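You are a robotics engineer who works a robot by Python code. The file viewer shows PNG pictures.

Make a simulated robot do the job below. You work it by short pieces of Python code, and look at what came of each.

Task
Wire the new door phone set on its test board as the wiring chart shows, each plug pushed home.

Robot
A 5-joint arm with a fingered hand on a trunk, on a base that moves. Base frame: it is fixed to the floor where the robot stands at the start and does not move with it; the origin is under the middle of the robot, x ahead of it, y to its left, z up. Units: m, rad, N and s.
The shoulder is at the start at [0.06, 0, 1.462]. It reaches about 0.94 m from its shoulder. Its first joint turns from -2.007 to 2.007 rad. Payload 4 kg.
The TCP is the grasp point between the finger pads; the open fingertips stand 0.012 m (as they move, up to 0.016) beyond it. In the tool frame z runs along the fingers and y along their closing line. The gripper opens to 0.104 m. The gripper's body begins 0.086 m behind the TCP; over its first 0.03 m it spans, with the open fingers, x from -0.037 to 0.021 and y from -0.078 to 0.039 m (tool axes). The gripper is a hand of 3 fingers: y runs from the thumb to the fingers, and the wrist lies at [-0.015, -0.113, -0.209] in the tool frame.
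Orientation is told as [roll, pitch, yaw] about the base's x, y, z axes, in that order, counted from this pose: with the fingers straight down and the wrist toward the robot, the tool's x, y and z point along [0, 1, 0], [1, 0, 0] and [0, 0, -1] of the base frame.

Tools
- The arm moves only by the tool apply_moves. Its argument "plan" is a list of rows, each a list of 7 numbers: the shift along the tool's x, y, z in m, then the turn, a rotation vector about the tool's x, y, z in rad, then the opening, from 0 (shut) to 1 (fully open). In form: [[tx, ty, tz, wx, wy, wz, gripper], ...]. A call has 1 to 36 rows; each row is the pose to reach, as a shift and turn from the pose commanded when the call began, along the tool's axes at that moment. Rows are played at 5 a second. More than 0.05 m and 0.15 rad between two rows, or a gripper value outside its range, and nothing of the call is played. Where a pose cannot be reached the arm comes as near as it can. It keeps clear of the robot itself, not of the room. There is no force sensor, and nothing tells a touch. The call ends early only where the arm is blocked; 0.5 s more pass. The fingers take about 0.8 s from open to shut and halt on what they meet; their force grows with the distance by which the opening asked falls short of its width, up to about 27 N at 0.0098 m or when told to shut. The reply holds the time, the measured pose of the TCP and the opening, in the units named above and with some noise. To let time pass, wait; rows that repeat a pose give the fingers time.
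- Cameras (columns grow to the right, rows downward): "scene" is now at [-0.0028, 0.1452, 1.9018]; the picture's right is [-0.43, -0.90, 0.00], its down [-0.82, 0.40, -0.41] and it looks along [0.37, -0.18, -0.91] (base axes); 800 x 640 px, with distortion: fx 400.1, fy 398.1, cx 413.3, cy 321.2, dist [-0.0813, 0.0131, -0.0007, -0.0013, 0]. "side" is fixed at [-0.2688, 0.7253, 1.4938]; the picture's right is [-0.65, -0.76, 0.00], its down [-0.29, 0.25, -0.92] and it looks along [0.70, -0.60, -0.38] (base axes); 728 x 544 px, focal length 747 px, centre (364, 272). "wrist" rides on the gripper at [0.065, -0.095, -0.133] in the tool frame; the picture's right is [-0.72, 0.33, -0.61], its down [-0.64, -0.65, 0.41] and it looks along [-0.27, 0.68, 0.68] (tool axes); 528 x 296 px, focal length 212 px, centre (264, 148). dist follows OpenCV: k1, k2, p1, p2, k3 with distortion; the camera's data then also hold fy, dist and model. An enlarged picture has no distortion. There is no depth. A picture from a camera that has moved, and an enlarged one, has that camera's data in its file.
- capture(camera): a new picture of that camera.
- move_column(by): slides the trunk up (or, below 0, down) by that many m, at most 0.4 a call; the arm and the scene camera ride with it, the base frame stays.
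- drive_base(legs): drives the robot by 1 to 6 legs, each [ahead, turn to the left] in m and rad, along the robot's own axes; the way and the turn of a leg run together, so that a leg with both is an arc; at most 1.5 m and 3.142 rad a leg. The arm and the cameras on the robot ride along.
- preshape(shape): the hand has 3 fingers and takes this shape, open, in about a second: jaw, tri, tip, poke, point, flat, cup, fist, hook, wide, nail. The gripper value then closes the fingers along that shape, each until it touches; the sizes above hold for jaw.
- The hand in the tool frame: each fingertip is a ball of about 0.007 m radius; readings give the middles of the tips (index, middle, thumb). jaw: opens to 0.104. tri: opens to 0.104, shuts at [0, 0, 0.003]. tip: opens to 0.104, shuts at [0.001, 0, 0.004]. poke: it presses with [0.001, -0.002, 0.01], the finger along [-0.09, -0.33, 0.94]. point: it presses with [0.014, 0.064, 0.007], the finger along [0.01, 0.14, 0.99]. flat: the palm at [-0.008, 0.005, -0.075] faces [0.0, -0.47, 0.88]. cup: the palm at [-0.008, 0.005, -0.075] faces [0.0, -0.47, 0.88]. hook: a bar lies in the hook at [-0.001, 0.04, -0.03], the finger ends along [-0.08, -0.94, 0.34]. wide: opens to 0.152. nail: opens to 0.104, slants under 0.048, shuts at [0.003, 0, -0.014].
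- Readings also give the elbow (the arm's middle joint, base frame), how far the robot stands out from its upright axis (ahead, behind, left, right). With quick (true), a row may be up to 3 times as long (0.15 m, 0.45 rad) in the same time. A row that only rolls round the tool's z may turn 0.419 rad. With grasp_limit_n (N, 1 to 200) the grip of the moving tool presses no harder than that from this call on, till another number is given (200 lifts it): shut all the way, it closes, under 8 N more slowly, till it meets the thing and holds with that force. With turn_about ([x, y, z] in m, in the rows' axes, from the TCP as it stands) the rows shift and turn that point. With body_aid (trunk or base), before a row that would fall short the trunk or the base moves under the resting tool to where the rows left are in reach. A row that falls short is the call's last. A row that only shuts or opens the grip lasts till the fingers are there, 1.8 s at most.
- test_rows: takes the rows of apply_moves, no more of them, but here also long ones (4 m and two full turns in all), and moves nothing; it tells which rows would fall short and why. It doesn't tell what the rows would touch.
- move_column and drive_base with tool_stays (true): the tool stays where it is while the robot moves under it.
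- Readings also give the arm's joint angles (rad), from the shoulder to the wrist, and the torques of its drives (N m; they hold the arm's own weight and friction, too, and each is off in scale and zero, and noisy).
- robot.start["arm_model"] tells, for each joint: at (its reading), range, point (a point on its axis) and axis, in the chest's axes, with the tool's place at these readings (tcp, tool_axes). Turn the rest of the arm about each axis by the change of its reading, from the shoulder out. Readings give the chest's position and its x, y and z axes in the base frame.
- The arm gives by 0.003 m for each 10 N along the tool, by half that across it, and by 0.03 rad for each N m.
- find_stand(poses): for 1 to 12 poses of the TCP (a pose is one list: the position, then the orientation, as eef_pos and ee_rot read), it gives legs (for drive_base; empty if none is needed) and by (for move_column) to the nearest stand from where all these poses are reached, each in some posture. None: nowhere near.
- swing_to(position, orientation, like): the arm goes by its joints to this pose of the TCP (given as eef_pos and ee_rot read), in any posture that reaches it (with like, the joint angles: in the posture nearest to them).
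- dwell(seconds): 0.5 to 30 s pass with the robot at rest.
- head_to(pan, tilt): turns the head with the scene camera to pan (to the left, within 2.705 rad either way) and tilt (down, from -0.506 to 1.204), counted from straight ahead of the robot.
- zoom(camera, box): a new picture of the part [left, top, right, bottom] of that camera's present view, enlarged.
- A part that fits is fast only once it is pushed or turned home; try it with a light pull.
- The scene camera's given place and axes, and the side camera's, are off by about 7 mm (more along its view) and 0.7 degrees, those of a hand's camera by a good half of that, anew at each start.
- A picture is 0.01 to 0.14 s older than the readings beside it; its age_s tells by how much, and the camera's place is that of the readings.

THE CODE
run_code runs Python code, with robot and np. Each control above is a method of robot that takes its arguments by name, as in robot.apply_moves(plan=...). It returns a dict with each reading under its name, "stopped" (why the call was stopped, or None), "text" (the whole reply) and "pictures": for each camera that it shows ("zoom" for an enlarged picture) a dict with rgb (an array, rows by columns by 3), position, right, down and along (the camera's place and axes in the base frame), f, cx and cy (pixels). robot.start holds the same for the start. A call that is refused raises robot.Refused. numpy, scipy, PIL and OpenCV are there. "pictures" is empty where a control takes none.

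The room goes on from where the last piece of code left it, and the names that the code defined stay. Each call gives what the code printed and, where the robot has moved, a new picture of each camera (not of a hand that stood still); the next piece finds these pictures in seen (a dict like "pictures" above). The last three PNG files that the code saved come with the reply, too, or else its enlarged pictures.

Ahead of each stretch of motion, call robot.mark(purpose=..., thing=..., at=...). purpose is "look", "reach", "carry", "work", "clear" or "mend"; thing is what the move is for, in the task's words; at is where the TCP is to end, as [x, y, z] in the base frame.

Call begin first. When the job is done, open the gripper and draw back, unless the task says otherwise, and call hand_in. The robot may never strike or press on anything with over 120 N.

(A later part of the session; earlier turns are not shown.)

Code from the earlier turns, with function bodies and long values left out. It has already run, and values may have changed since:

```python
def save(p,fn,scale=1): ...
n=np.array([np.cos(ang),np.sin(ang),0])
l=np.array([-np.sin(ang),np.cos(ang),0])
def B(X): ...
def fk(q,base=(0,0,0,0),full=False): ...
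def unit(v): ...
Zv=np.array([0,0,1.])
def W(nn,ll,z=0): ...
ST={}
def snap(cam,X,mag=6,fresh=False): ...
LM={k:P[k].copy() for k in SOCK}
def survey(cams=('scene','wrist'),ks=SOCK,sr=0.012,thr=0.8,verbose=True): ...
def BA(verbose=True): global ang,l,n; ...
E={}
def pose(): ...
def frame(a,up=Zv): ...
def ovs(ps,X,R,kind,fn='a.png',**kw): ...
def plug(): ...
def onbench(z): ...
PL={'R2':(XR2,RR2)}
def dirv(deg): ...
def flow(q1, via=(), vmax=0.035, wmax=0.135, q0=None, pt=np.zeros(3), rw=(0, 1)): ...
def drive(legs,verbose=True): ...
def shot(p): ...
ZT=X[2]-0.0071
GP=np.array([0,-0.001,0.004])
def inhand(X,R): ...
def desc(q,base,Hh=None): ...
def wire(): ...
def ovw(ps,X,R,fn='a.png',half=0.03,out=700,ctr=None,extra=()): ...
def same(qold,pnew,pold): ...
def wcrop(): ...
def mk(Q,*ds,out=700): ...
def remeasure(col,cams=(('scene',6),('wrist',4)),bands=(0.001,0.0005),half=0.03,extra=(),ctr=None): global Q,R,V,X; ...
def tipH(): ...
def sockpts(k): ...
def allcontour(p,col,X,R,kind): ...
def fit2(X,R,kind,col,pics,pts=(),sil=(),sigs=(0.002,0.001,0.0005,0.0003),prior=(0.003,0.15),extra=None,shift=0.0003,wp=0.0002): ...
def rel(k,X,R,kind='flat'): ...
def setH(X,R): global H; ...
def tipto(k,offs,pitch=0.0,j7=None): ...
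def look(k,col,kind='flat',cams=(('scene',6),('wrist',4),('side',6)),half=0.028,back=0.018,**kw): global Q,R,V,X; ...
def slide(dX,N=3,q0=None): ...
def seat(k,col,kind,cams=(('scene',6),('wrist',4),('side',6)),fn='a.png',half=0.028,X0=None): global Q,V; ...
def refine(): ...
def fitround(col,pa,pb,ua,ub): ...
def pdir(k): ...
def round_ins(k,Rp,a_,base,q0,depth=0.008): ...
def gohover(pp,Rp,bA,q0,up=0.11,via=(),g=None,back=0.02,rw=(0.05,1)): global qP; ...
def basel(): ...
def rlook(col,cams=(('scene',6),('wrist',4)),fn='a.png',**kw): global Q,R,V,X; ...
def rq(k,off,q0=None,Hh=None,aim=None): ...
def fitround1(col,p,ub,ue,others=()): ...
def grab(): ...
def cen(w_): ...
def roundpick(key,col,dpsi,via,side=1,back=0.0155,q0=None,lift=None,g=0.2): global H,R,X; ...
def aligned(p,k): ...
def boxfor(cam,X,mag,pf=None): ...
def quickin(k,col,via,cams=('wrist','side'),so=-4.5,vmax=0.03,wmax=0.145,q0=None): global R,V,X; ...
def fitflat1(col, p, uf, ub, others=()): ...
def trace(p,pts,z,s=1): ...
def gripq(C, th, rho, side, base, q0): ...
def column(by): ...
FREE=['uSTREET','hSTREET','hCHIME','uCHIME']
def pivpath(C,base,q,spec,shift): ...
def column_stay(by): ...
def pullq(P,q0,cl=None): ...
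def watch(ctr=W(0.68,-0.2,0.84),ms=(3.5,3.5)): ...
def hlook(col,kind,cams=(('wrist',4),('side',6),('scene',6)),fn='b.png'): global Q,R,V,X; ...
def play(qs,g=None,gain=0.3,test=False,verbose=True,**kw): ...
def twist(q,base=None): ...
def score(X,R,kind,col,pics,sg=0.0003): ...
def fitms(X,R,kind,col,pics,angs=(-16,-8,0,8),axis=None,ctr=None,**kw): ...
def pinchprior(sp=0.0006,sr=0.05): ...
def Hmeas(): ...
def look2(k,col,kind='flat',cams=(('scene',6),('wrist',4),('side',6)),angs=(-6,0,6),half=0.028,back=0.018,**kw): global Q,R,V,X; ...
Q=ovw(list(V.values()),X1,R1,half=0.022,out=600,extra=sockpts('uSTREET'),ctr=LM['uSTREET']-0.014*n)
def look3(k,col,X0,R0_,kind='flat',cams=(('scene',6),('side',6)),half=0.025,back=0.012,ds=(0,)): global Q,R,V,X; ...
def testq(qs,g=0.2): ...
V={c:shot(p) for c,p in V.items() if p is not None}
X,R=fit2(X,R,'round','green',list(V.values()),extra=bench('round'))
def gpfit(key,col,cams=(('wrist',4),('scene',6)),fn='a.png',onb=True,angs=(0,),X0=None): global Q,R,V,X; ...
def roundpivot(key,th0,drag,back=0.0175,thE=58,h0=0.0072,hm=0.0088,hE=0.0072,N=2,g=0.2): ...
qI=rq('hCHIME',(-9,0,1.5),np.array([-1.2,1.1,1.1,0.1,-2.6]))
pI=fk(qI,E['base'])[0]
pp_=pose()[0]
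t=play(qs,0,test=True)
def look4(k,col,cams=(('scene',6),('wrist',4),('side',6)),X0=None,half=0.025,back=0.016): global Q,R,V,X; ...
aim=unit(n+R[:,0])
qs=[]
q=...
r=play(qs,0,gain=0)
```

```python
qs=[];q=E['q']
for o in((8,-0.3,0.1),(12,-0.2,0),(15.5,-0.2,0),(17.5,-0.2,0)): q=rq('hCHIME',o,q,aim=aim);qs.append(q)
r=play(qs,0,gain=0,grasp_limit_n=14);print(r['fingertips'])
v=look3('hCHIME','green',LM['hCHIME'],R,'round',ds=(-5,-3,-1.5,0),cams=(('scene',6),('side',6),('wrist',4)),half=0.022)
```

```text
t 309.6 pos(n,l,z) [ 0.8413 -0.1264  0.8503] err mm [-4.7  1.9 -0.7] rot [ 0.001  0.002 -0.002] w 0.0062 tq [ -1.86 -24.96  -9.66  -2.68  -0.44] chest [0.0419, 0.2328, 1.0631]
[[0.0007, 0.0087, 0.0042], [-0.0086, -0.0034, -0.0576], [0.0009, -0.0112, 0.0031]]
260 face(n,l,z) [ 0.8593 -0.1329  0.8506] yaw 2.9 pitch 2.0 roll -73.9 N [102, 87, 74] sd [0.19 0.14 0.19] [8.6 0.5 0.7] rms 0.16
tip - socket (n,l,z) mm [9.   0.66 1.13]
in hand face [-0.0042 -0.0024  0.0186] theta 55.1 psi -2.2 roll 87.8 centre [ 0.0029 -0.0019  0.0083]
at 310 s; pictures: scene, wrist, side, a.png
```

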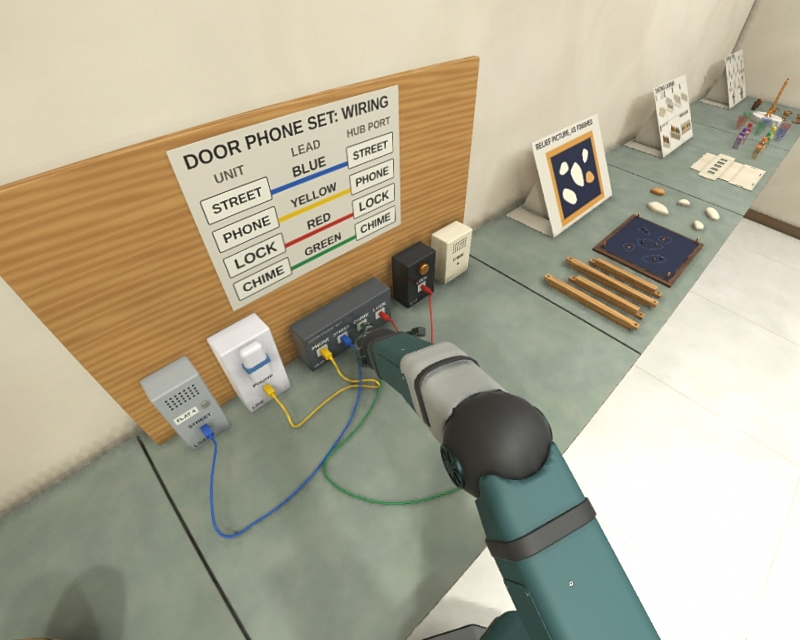

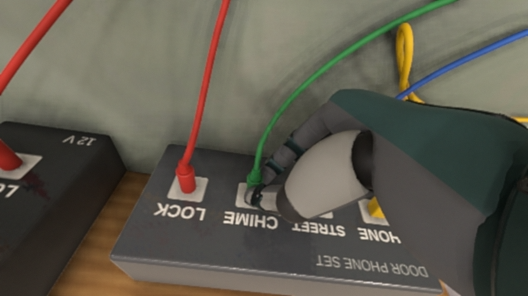

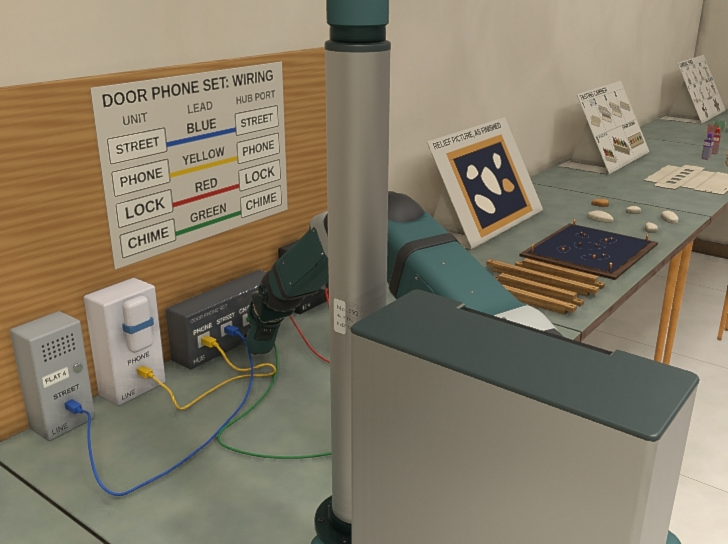

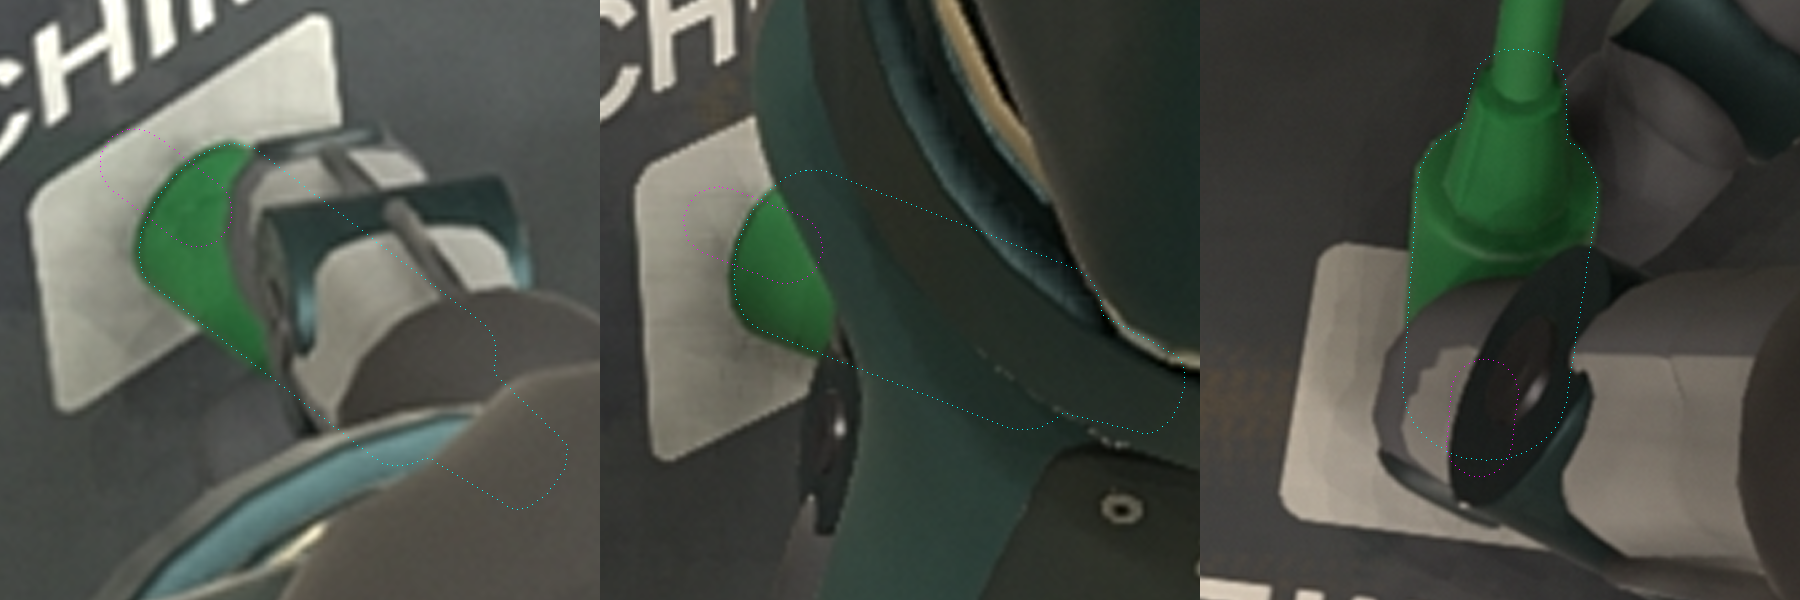

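```python
robot.mark(purpose='work',thing='green plug in the hub CHIME port: light pull',at=[float(x) for x in ST['p']-0.002*n])
qs=[];q=E['q']
for o in((14,-0.2,0),(11,0,0),(9,0,0)): q=rq('hCHIME',o,q,aim=aim);qs.append(q)
r=play(qs,0,gain=0,grasp_limit_n=6);print(r['fingertips'])
v=look3('hCHIME','green',LM['hCHIME'],R,'round',ds=(-1.5,0),cams=(('scene',6),('side',6),('wrist',4)),half=0.022)
save(snap('scene',W(0.46,-0.03,ZT),4),'b.png')
```

```text
t 311.3 pos(n,l,z) [ 0.8384 -0.1265  0.8511] err mm [0.9 1.6 0.1] rot [-0.    -0.003  0.   ] w 0.0044 tq [  1.46 -20.09  -5.47  -0.23  -0.1 ] chest [0.0429, 0.2332, 1.0629]
[[0.0008, 0.0099, 0.0049], [-0.0082, -0.0032, -0.054], [0.0005, -0.0118, 0.0029]]
278 face(n,l,z) [ 0.8594 -0.1327  0.8507] yaw 2.1 pitch 2.1 roll -73.9 N [101, 102, 79] sd [0.16 0.12 0.17] [8.6 0.5 0.7] rms 0.18
tip - socket (n,l,z) mm [9.09 0.71 1.23]
in hand face [-0.0058 -0.0016  0.0211] theta 56.0 psi -2.2 roll 87.8 centre [ 0.0012 -0.0011  0.0107]
at 311 s; pictures: scene, wrist, side, a.png, b.png
```

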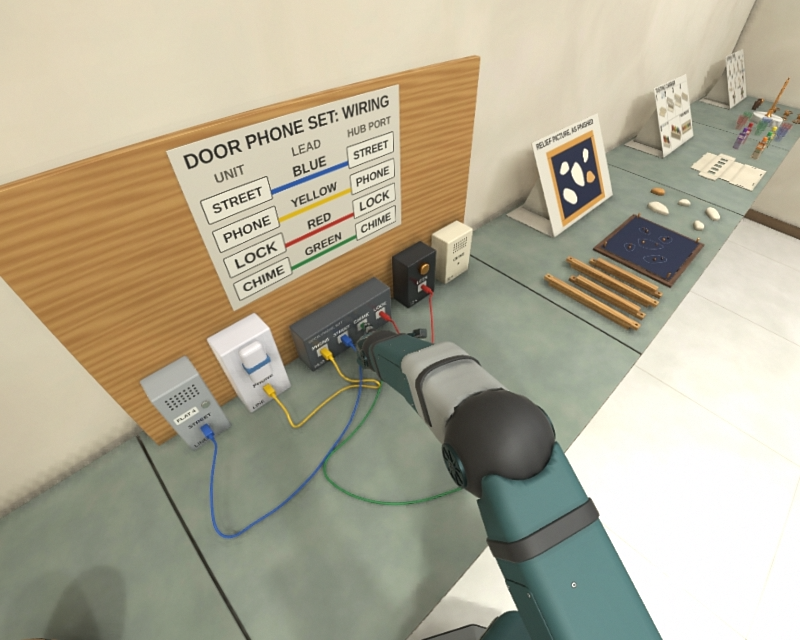

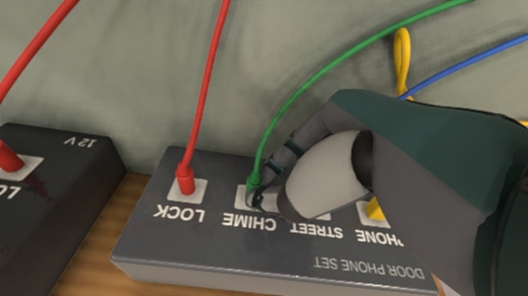

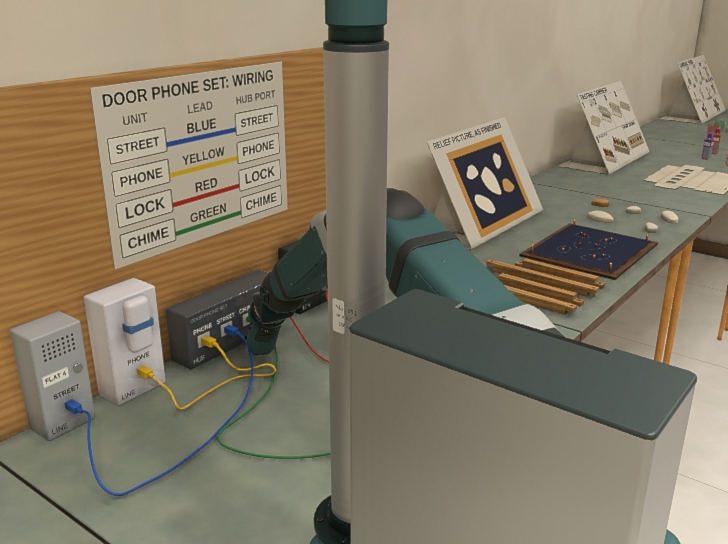

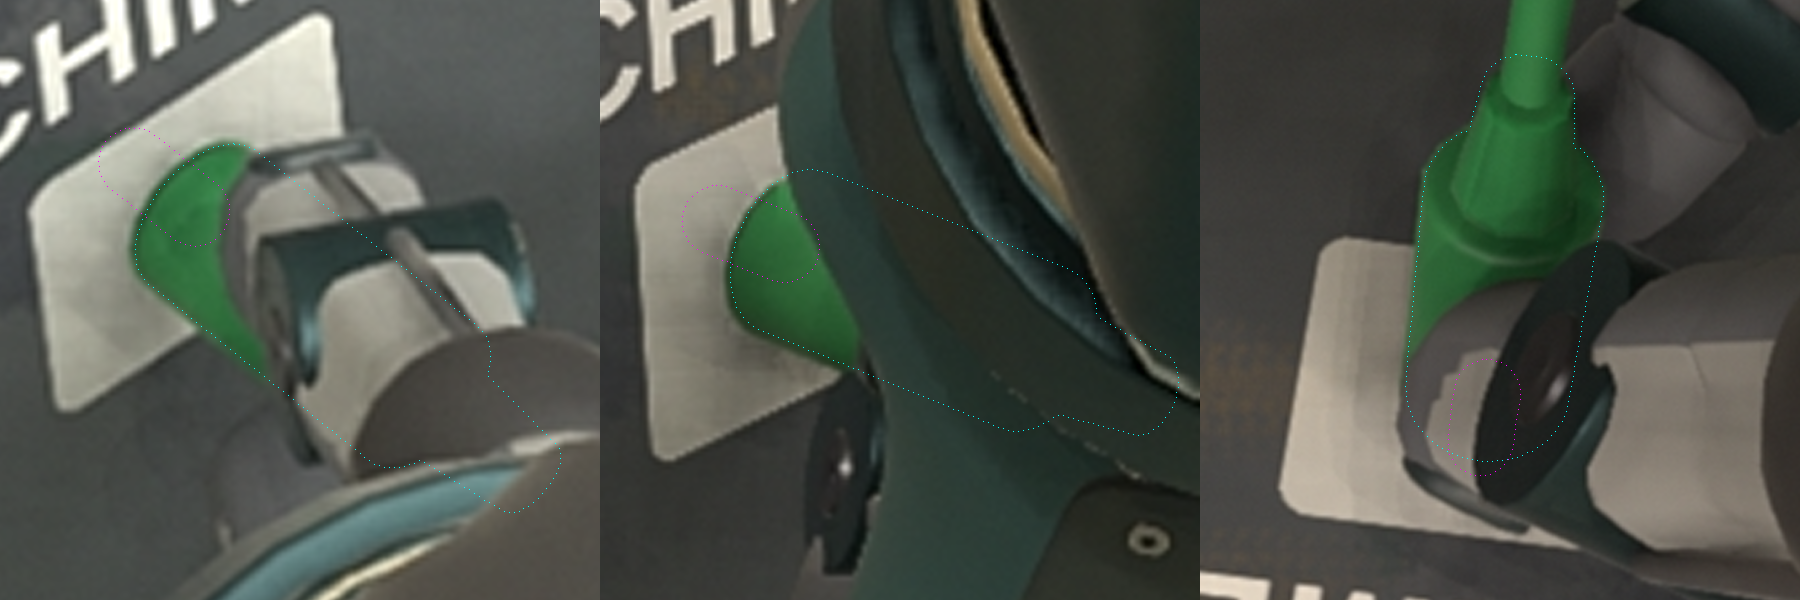

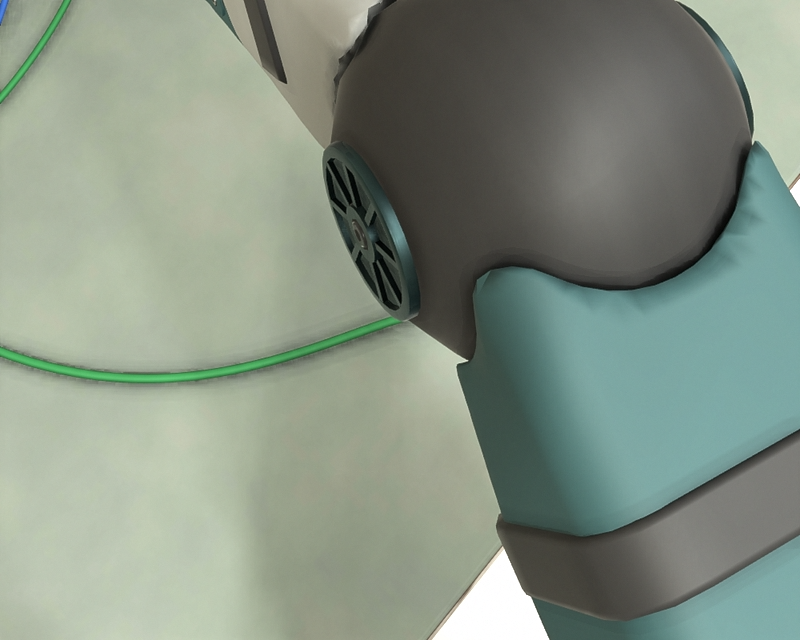

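```python
X,R=PL['G2'];C=X-0.0175*R[:,0];C[2]=ZT+0.0065
qT,e,d_=gripq(C+[0,0,0.075],10,0,-1,E['base'],np.array([-0.92,0.2,2.45,-0.2,-0.28]));print(qT,e,d_)
pp_,RR_=pose()
qW=slide(W(-0.02,0.011,0.008),2)
qs=[E['q']]+qW+flow(qT,[pp_+W(-0.035,0.018,0.11),W(0.55,-0.09,0.96)],q0=qW[-1],vmax=0.035,wmax=0.14,rw=(0.12,1))
t=play(qs,0.21,test=True);print(len(qs),t.split('\n')[0]);assert t.startswith('every')
robot.mark(purpose='clear',thing='green plug in the hub CHIME port',at=[float(x) for x in fk(qW[-1],E['base'])[0]])
r=play(qs,0.21,gain=0.3,grasp_limit_n=10)
FREE[:]=['uCHIME']
survey(('scene','wrist'),sr=0.008);BA(False)
seat('hCHIME','green','round',cams=(('scene',6),('side',6)),fn='b.png')
gpfit('G2','green')
```

```text
[-0.9219  0.1684  2.4845 -0.177  -0.285 ] 1.3107850107693158e-11 -113.93804450194845
26 every row is in reach
t 317.6 pos(n,l,z) [ 0.4142 -0.0798  0.8846] err mm [-2.1  2.1 -1.8] rot [-0.001  0.     0.001] w 0.0218 tq [ 1.13 -8.45 -4.48 -0.52 -0.1 ] chest [0.0426, 0.2331, 1.0629]
scene uCHIME:0.97(-0.1,-0.3)
wrist uCHIME:0.94(-2.0,-0.8)
face(n,l,z) [ 0.8597 -0.133   0.8499] yaw 1.4 pitch 0.9 roll -0.0 N [140, 111] sd [0.19 0.16 0.22] [8.6 0.6 0.5] rms 0.21
hCHIME gap mm -0.02 l 0.06 z 0.07
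0 255 face(n,l,z) [ 0.4074 -0.0979  0.8075] yaw -113.5 pitch -0.1 roll -0.0 N [134, 129] sd [0.12 0.17 0.31] [8.6 0.9 0.4] rms 0.26
in hand face [-0.0055  0.0011  0.0793] theta 10.1 psi 0.4 roll 89.6 centre [0.0068 0.001  0.0771]
GP: ahead of face -18.7, left -2.0, above axis 73.1 mm; GP height 79.7
at 318 s; pictures: scene, wrist, side, b.png, a.png
```

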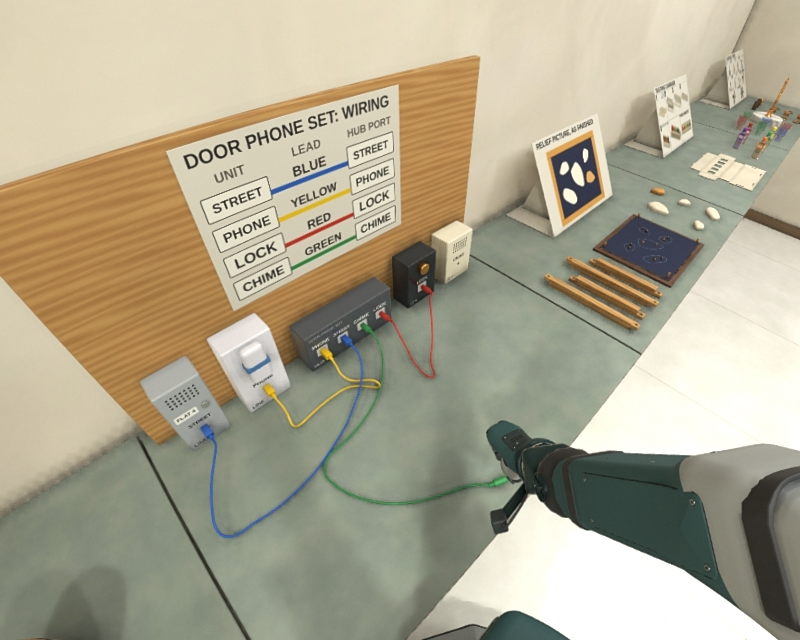

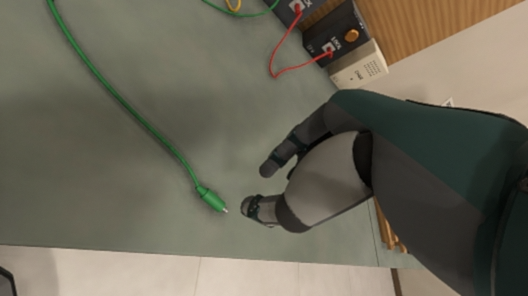

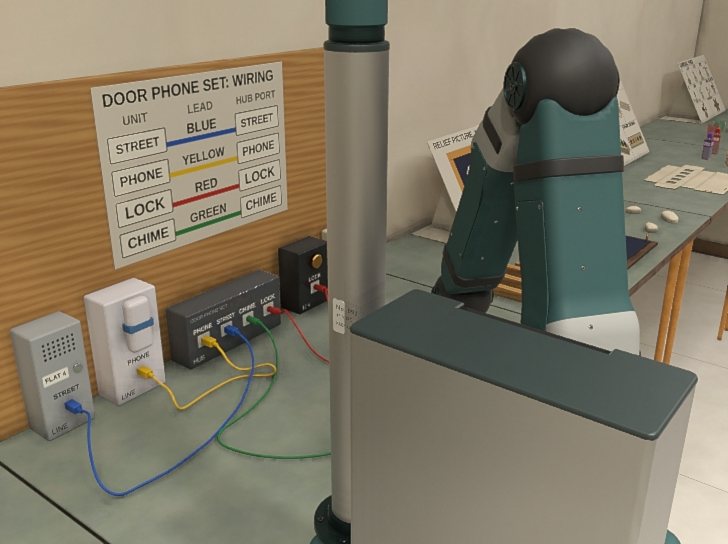

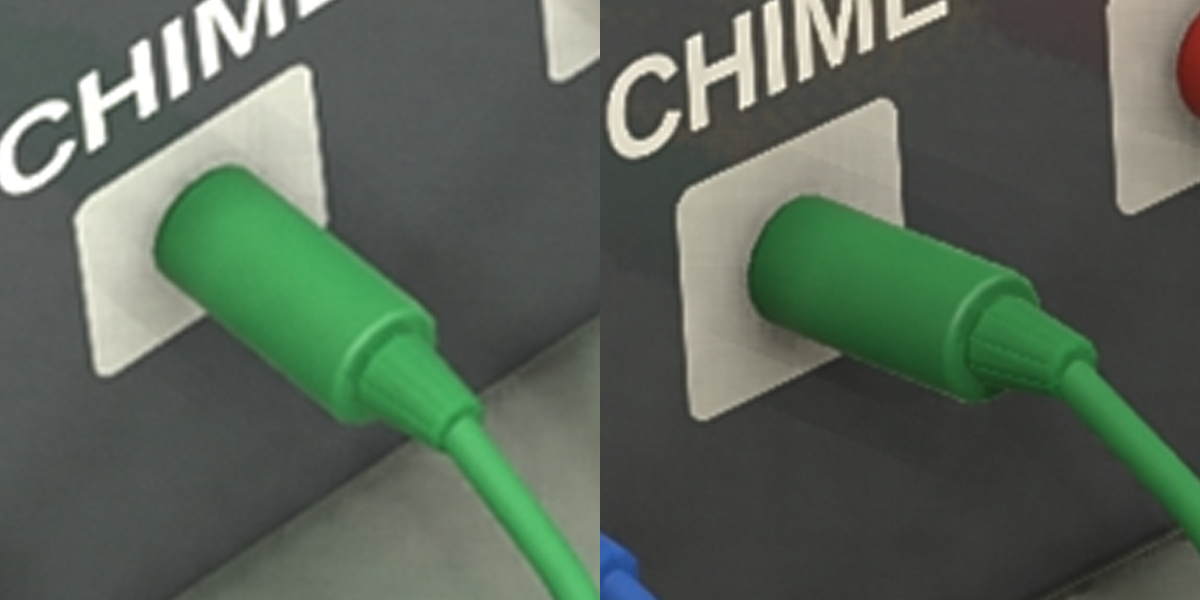

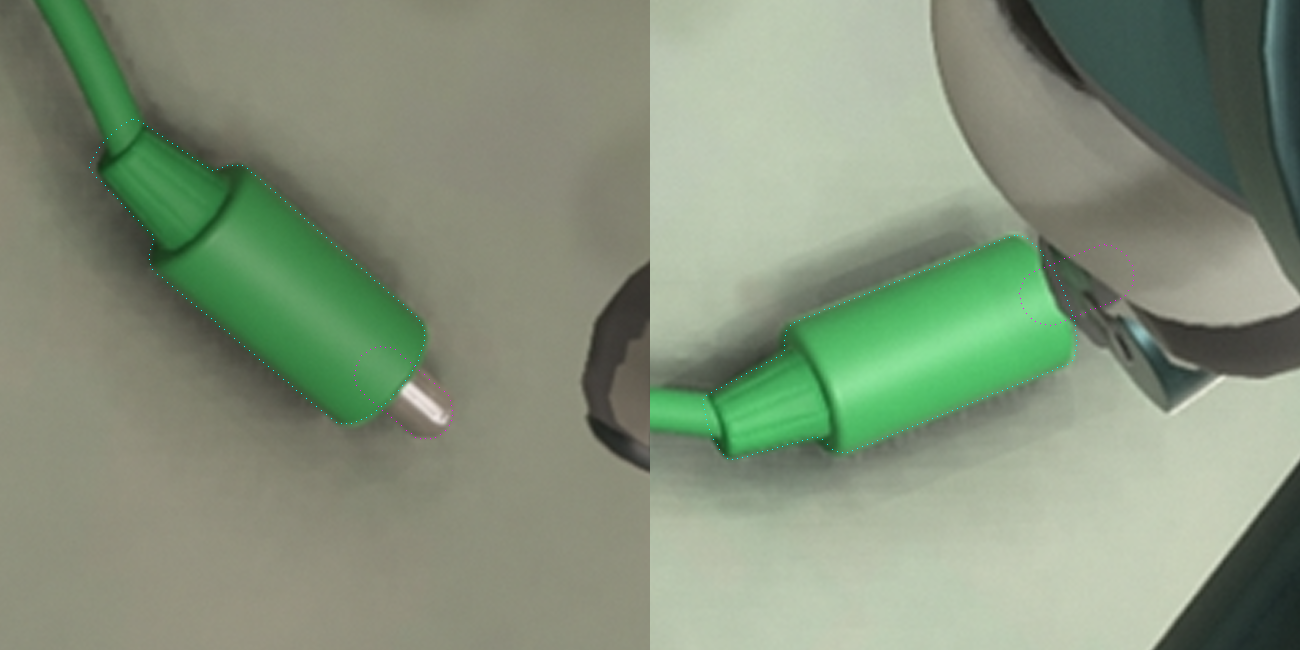

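```python
PL['G2']=(X,R)
C=X-0.0175*R[:,0];C[2]=ZT+0.0095
qP,e,d_=gripq(C,10,0,-1,E['base'],E['q']);print(d_)
robot.mark(purpose='reach',thing='last green plug',at=[float(x) for x in C])
r=play(flow(qP,pt=GP,vmax=0.025),0.2,gain=0.3)
Xg=roundpivot('G2',10,W(0.11,-0.04,0))
survey(('scene','wrist'),sr=0.006,verbose=False);BA(False)
gpfit('G2','green',onb=False,angs=(-8,0),X0=Xg)
```

```text
-113.96302518345009
t 319.0 pos(n,l,z) [ 0.4144 -0.0829  0.8151] err mm [-1.2 -1.3  0.7] rot [-0.003  0.003  0.002] w 0.0212 tq [  0.21 -11.47  -2.96  -0.57  -0.06] chest [0.0427, 0.233, 1.0629]
t 322.3 pos(n,l,z) [ 0.5243 -0.1184  0.8131] err mm [-0.8 -1.   3. ] rot [-0.002 -0.006 -0.001] w 0.008 tq [  0.32 -12.41  -1.45  -0.32  -0.03] chest [0.0424, 0.2332, 1.063]
[[0.0007, 0.0102, 0.004], [-0.0082, -0.0047, -0.0502], [-0.0004, -0.013, 0.0032]] pinch dir -70.88027154798073
-8 155 face(n,l,z) [ 0.5296 -0.1391  0.8078] yaw -69.4 pitch 2.8 roll -0.1 N [44, 105] sd [0.12 0.11 0.23] [8.6 0.6 0.4] rms 0.2
0 154 face(n,l,z) [ 0.5296 -0.1391  0.8078] yaw -69.3 pitch 2.7 roll -0.0 N [42, 105] sd [0.12 0.11 0.24] [8.6 0.7 0.4] rms 0.19
in hand face [-0.0067 -0.0018  0.0209] theta 55.5 psi 1.6 roll 88.4 centre [ 0.0003 -0.0022  0.0106]
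GP: ahead of face -17.8, left 1.3, above axis 4.0 mm; GP height 10.0
at 322 s; pictures: scene, wrist, side, a.png
```

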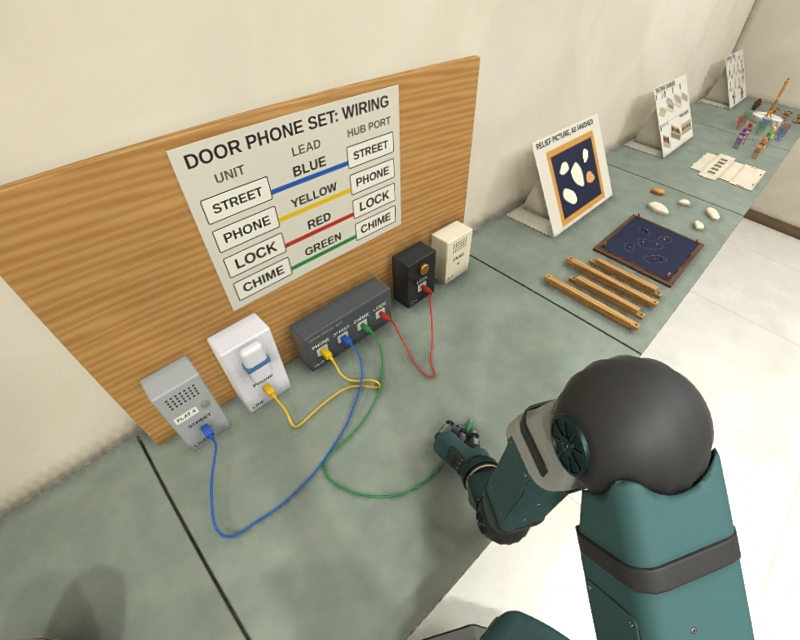

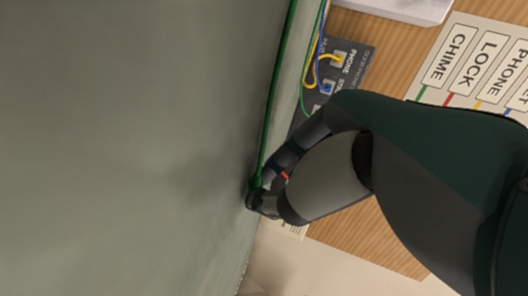

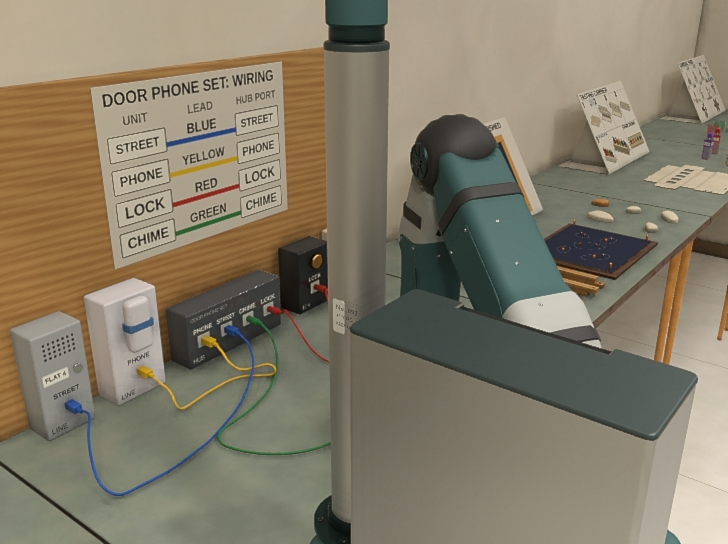

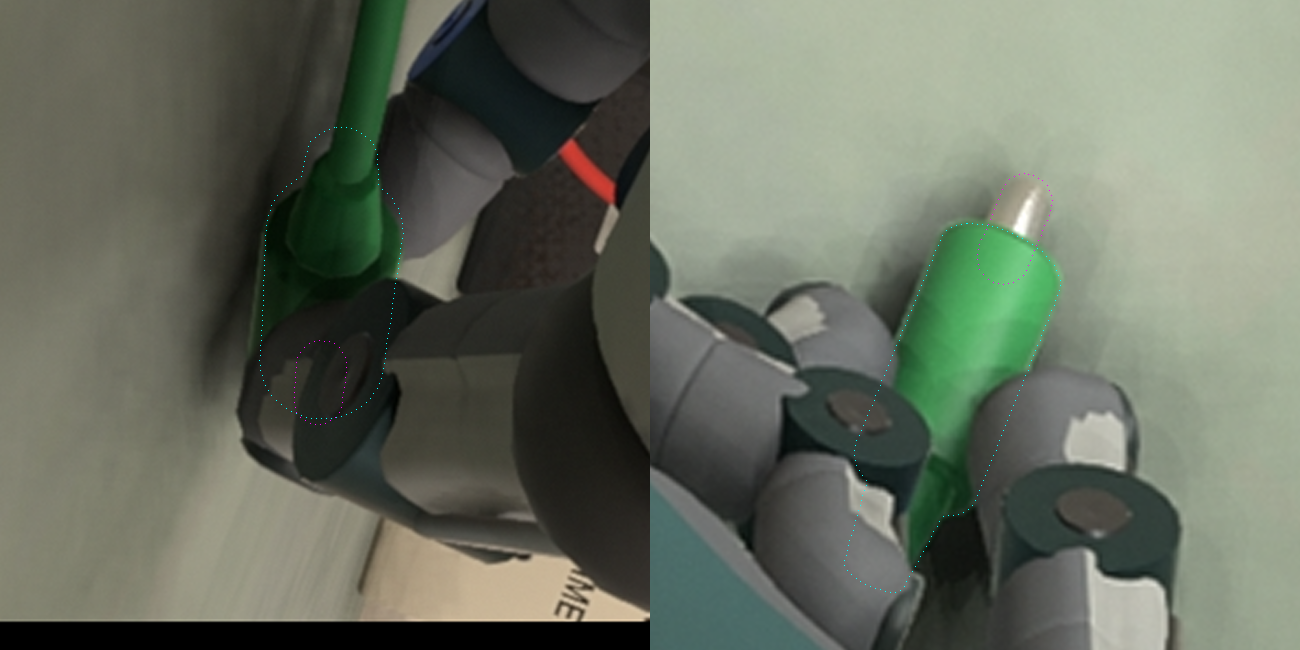

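```python
robot.mark(purpose='carry',thing='last green plug to the CHIME unit',at=[float(x) for x in LM['uCHIME']-0.03*n])
r=play(slide(np.array([0,0,-0.0022]),1)*2,0,gain=0.3);print(B(ST['p']+ST['R']@GP))
Hs=dict(p=ST['R'].T@(X-ST['p']),R=ST['R'].T@R)
r=drive([[0.28,0]]);print(B(ST['p']+ST['R']@GP),(ST['p']+ST['R']@GP)[2]-ZT,r['fingertips'])
survey(('scene',),sr=0.008);BA(False)
gpfit('G2','green',onb=False,angs=(0,),X0=(ST['p']+ST['R']@Hs['p'],ST['R']@Hs['R']))
```

```text
t 322.8 pos(n,l,z) [ 0.5252 -0.117   0.8102] err mm [0.3 0.7 1.4] rot [-0.004 -0.006  0.001] w 0.008 tq [  0.41 -11.79  -0.54  -0.02   0.02] chest [0.0416, 0.2331, 1.0621]
[ 0.525 -0.121  0.808]
t 324.6 base(n,l) 0.08653199609192361 -0.06553032620357783 hd -89.95170197149477 stopped None [0.361, 0.286, 0.47, 0.326] [] w 0.0081
[ 0.525 -0.409  0.806] 0.005220687425627091 [[0.0007, 0.0102, 0.004], [-0.0082, -0.0047, -0.0502], [-0.0018, -0.0137, 0.0033]]
scene uCHIME:0.98(-0.0,0.0)
0 144 face(n,l,z) [ 0.5286 -0.4263  0.8067] yaw -70.9 pitch -2.1 roll -0.0 N [35, 107] sd [0.21 0.19 0.68] [8.6 1.6 0.5] rms 0.24
in hand face [-0.0098 -0.0028  0.0188] theta 60.3 psi 0.3 roll 89.6 centre [-0.0036 -0.0029  0.008 ]
GP: ahead of face -17.7, left 1.9, above axis -1.2 mm; GP height 5.2
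at 325 s; pictures: scene, wrist, side, a.png
```

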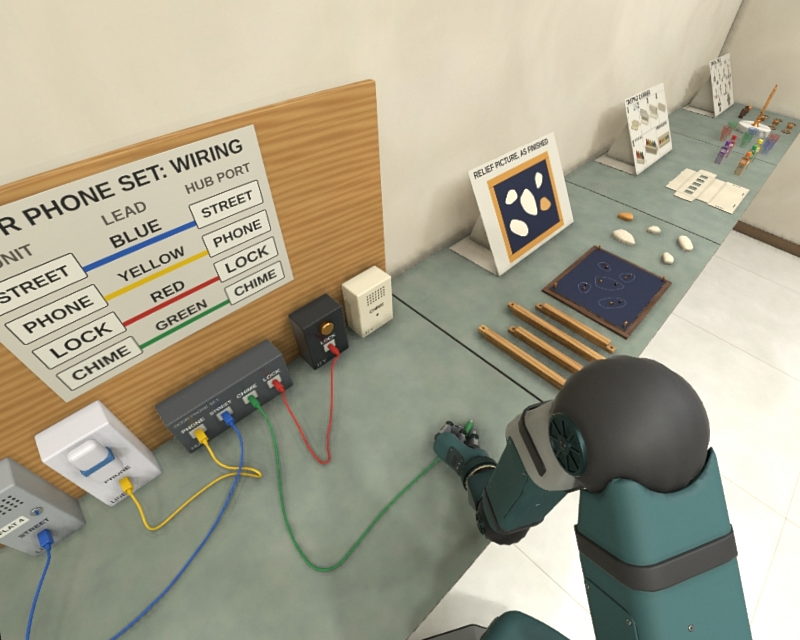

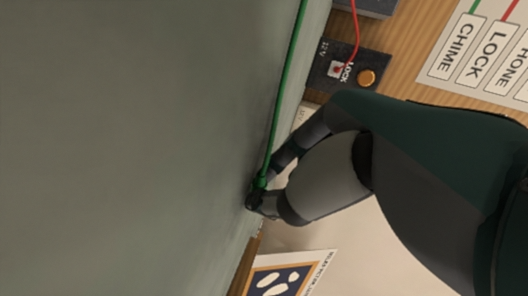

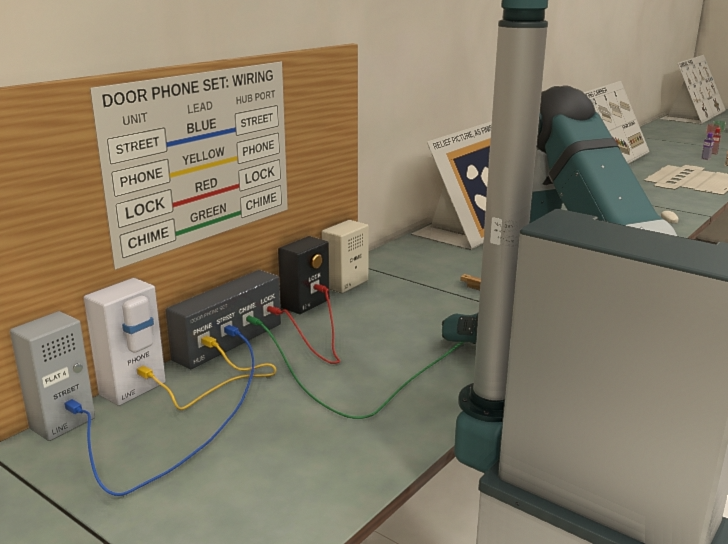

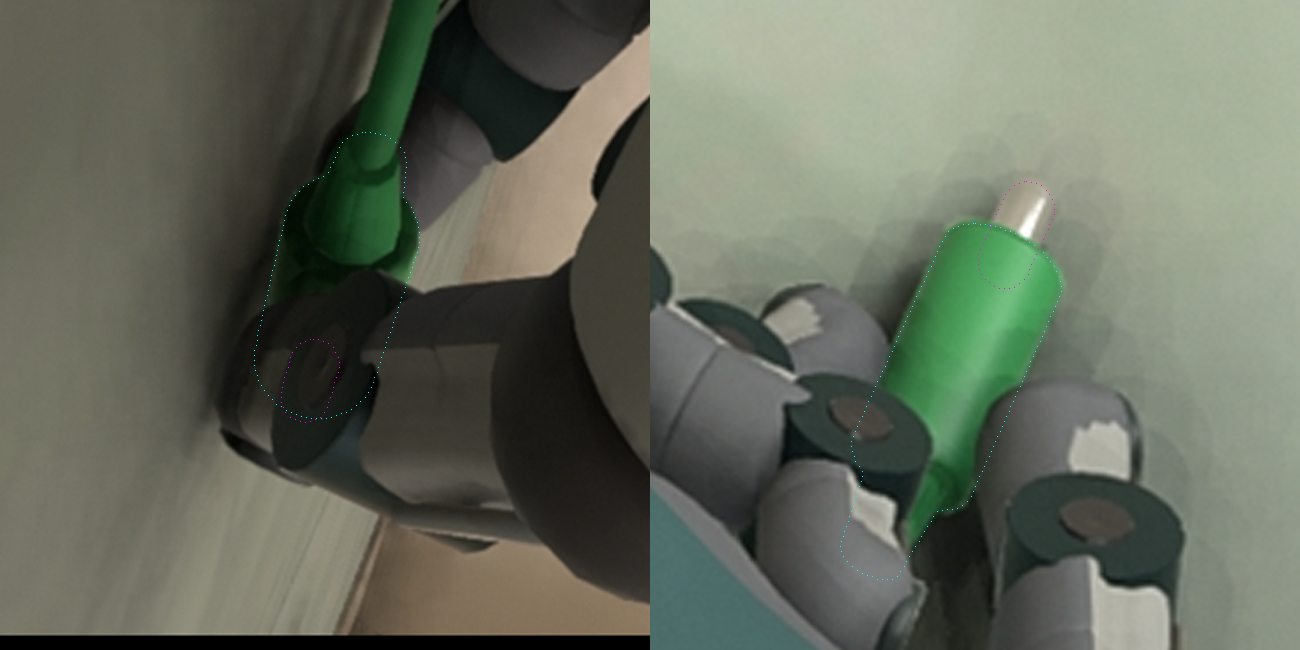

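```python
H=dict(p=np.array([-0.0085,-0.0018,0.0195]),R=frame(np.array([-np.cos(np.radians(59)),0,np.sin(np.radians(59))]),up=np.array([1.,0,0])))
qI=rq('uCHIME',(-9,1,1),np.array([-1.2,1.1,1.1,0.1,-2.7]));print(desc(qI,E['base']),desc(rq('uCHIME',(18,0,0),qI),E['base']))
pI=fk(qI,E['base'])[0];pp_=pose()[0]
qs=flow(qI,[pp_+W(0.03,-0.005,0.08),pI+W(-0.07,-0.005,0.05)],vmax=0.032,wmax=0.14,rw=(0.05,0.85))
t=play(qs,0,test=True);print(len(qs),t.split('\n')[0]);assert t.startswith('every')
print('lowest knuckle',min((lambda p,R:(p+R@np.array([0,0.041,-0.06]))[2])(*fk(q,E['base'])) for q in qs))
r=play(qs,0,gain=0.3,grasp_limit_n=2.5);print(r['fingertips'])
v=look4('uCHIME','green')
```

```text
{'yaw': -0.0, 'pitch': -0.0, 'roll': 79.5, 'reach': 0.617, 'q': array([-1.163,  1.095,  1.185,  0.02 , -2.931])} {'yaw': 0.0, 'pitch': 0.0, 'roll': 78.7, 'reach': 0.643, 'q': array([-1.175,  1.177,  1.013,  0.116, -2.913])}
17 every row is in reach
lowest knuckle 0.8147964358359335
t 328.5 pos(n,l,z) [ 0.8197 -0.4659  0.8479] err mm [-0.5  0.3 -1.6] rot [ 0.002  0.003 -0.003] w 0.0089 tq [ -0.08 -21.84  -6.01  -0.76  -0.14] chest [0.0986, -0.0475, 1.0639]
[[0.0007, 0.0102, 0.004], [-0.0089, -0.0032, -0.0522], [0.0004, -0.0139, 0.0035]]
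{'scene': array([-0. ,  0.3,  0. ]), 'wrist': None, 'side': array([-0. , -0.1,  0. ])}
face(n,l,z) [ 0.8412 -0.4726  0.8495] yaw -3.9 pitch -0.6 roll 79.4 N [110, 46, 54] sd [0.16 0.16 0.19] [8.6 0.5 0.6] rms 0.21
tip - socket (n,l,z) mm [-9.09 -3.13 -0.35]
in hand face [-0.0057 -0.0029  0.0217] theta 62.8 psi -0.2 roll -89.8 centre [ 0.     -0.0029  0.0106]
axis off GP mm 3.1 face ahead 18.4
at 328 s; pictures: scene, wrist, side, a.png
```

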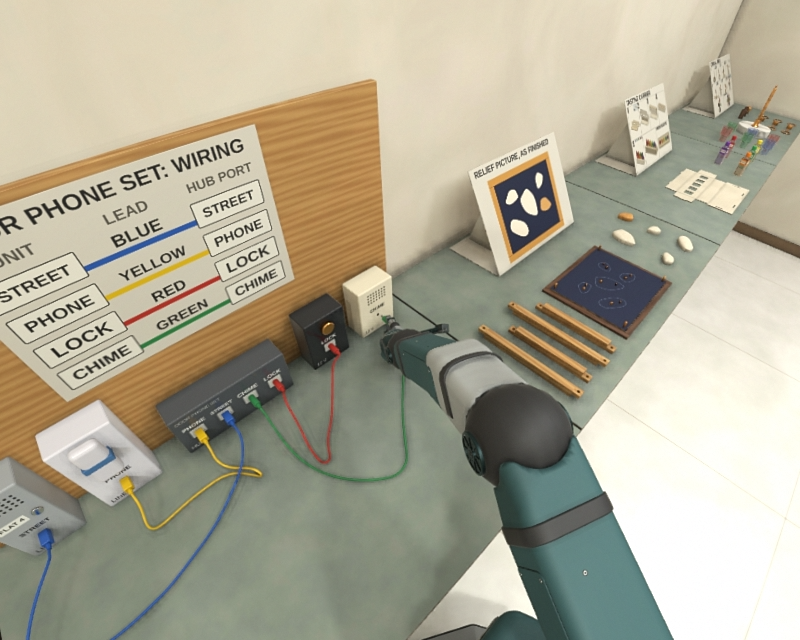

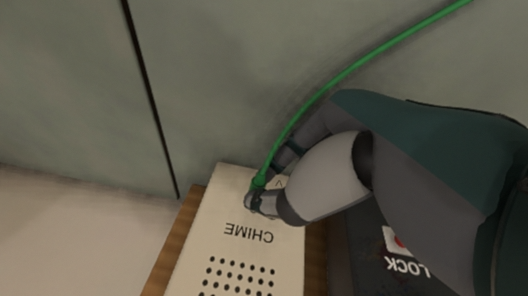

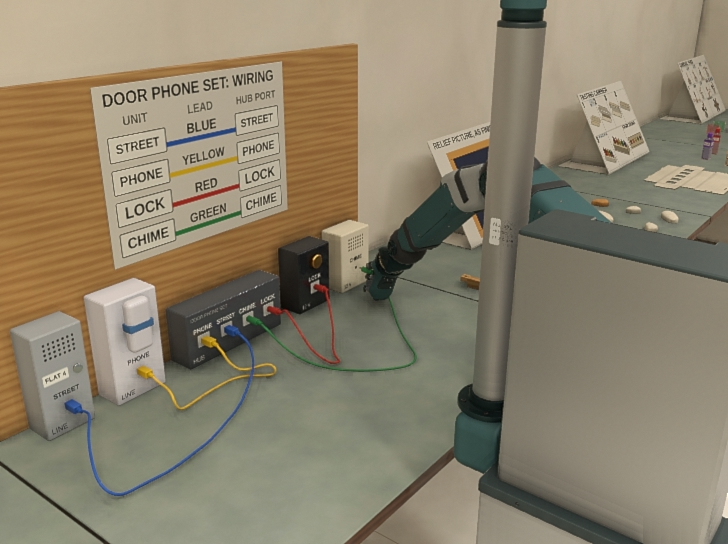

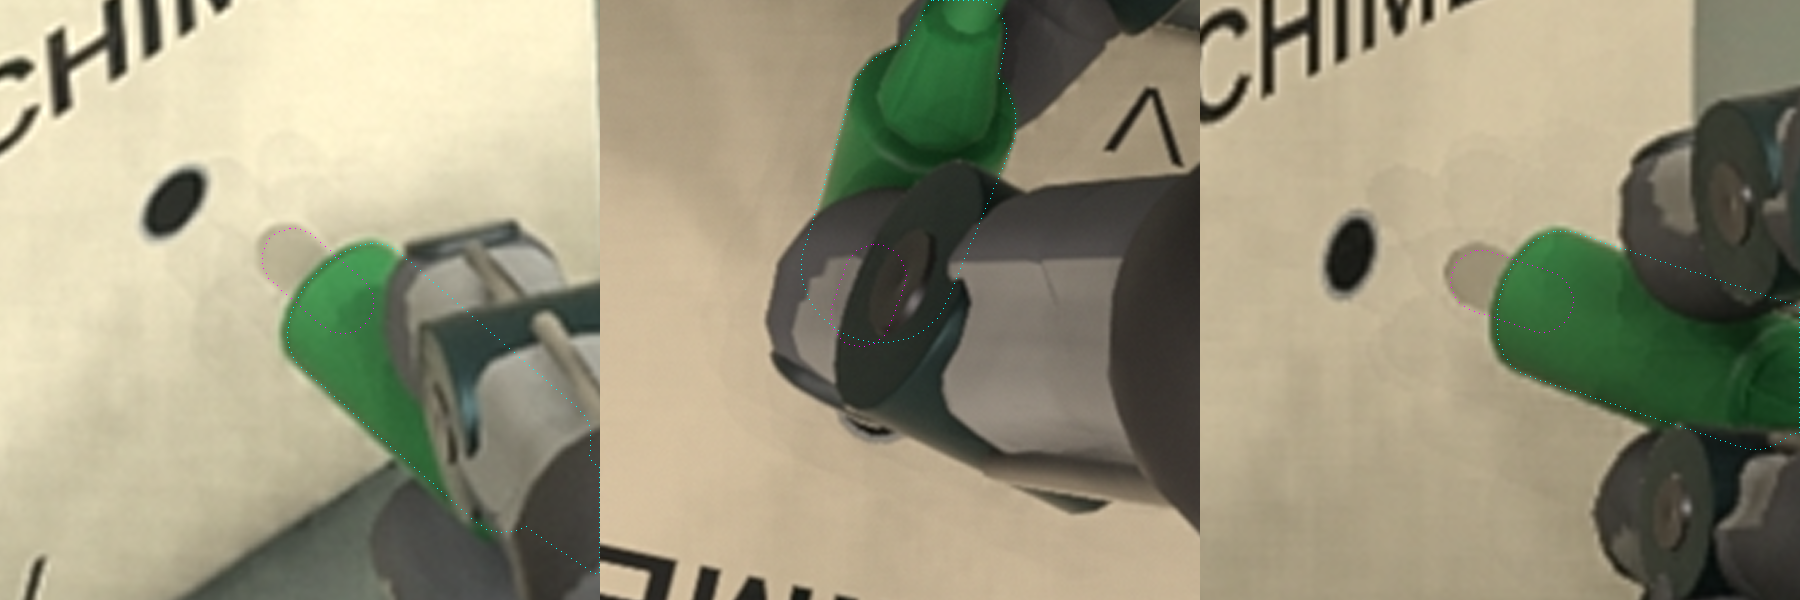

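```python
setH(X,R)
aim=dirv(-3.2);qs=[];q=E['q']
for o in((-6.5,-1.2,0),(-4.5,0,0.2),(-3,0,0.2)): q=rq('uCHIME',o,q,aim=aim);qs.append(q)
print(desc(q,E['base']))
r=play(qs,0,gain=0)
v=look4('uCHIME','green',X0=plug(),back=0.012,half=0.022)
```

```text
{'yaw': -3.2, 'pitch': 0.0, 'roll': 80.1, 'reach': 0.62, 'q': array([-1.169,  1.108,  1.169,  0.01 , -2.94 ])}
t 329.3 pos(n,l,z) [ 0.8265 -0.4631  0.8504] err mm [0.4 0.2 1.2] rot [ 0.002 -0.004 -0.004] w 0.0089 tq [  0.54 -21.34  -6.04  -0.62  -0.19] chest [0.0986, -0.0475, 1.0639]
{'scene': array([0. , 0.3, 0.4]), 'wrist': None, 'side': None}
face(n,l,z) [ 0.8461 -0.4683  0.8517] yaw -4.8 pitch 0.8 roll 80.1 N [108, 41, 71] sd [0.18 0.16 0.22] [8.6 0.5 0.6] rms 0.24
tip - socket (n,l,z) mm [-4.21  1.06  2.08]
in hand face [-0.0058 -0.0019  0.0195] theta 64.1 psi -0.8 roll -89.2 centre [-0.0003 -0.0018  0.0082]
axis off GP mm 1.5 face ahead 16.4
at 329 s; pictures: scene, wrist, side, a.png
```

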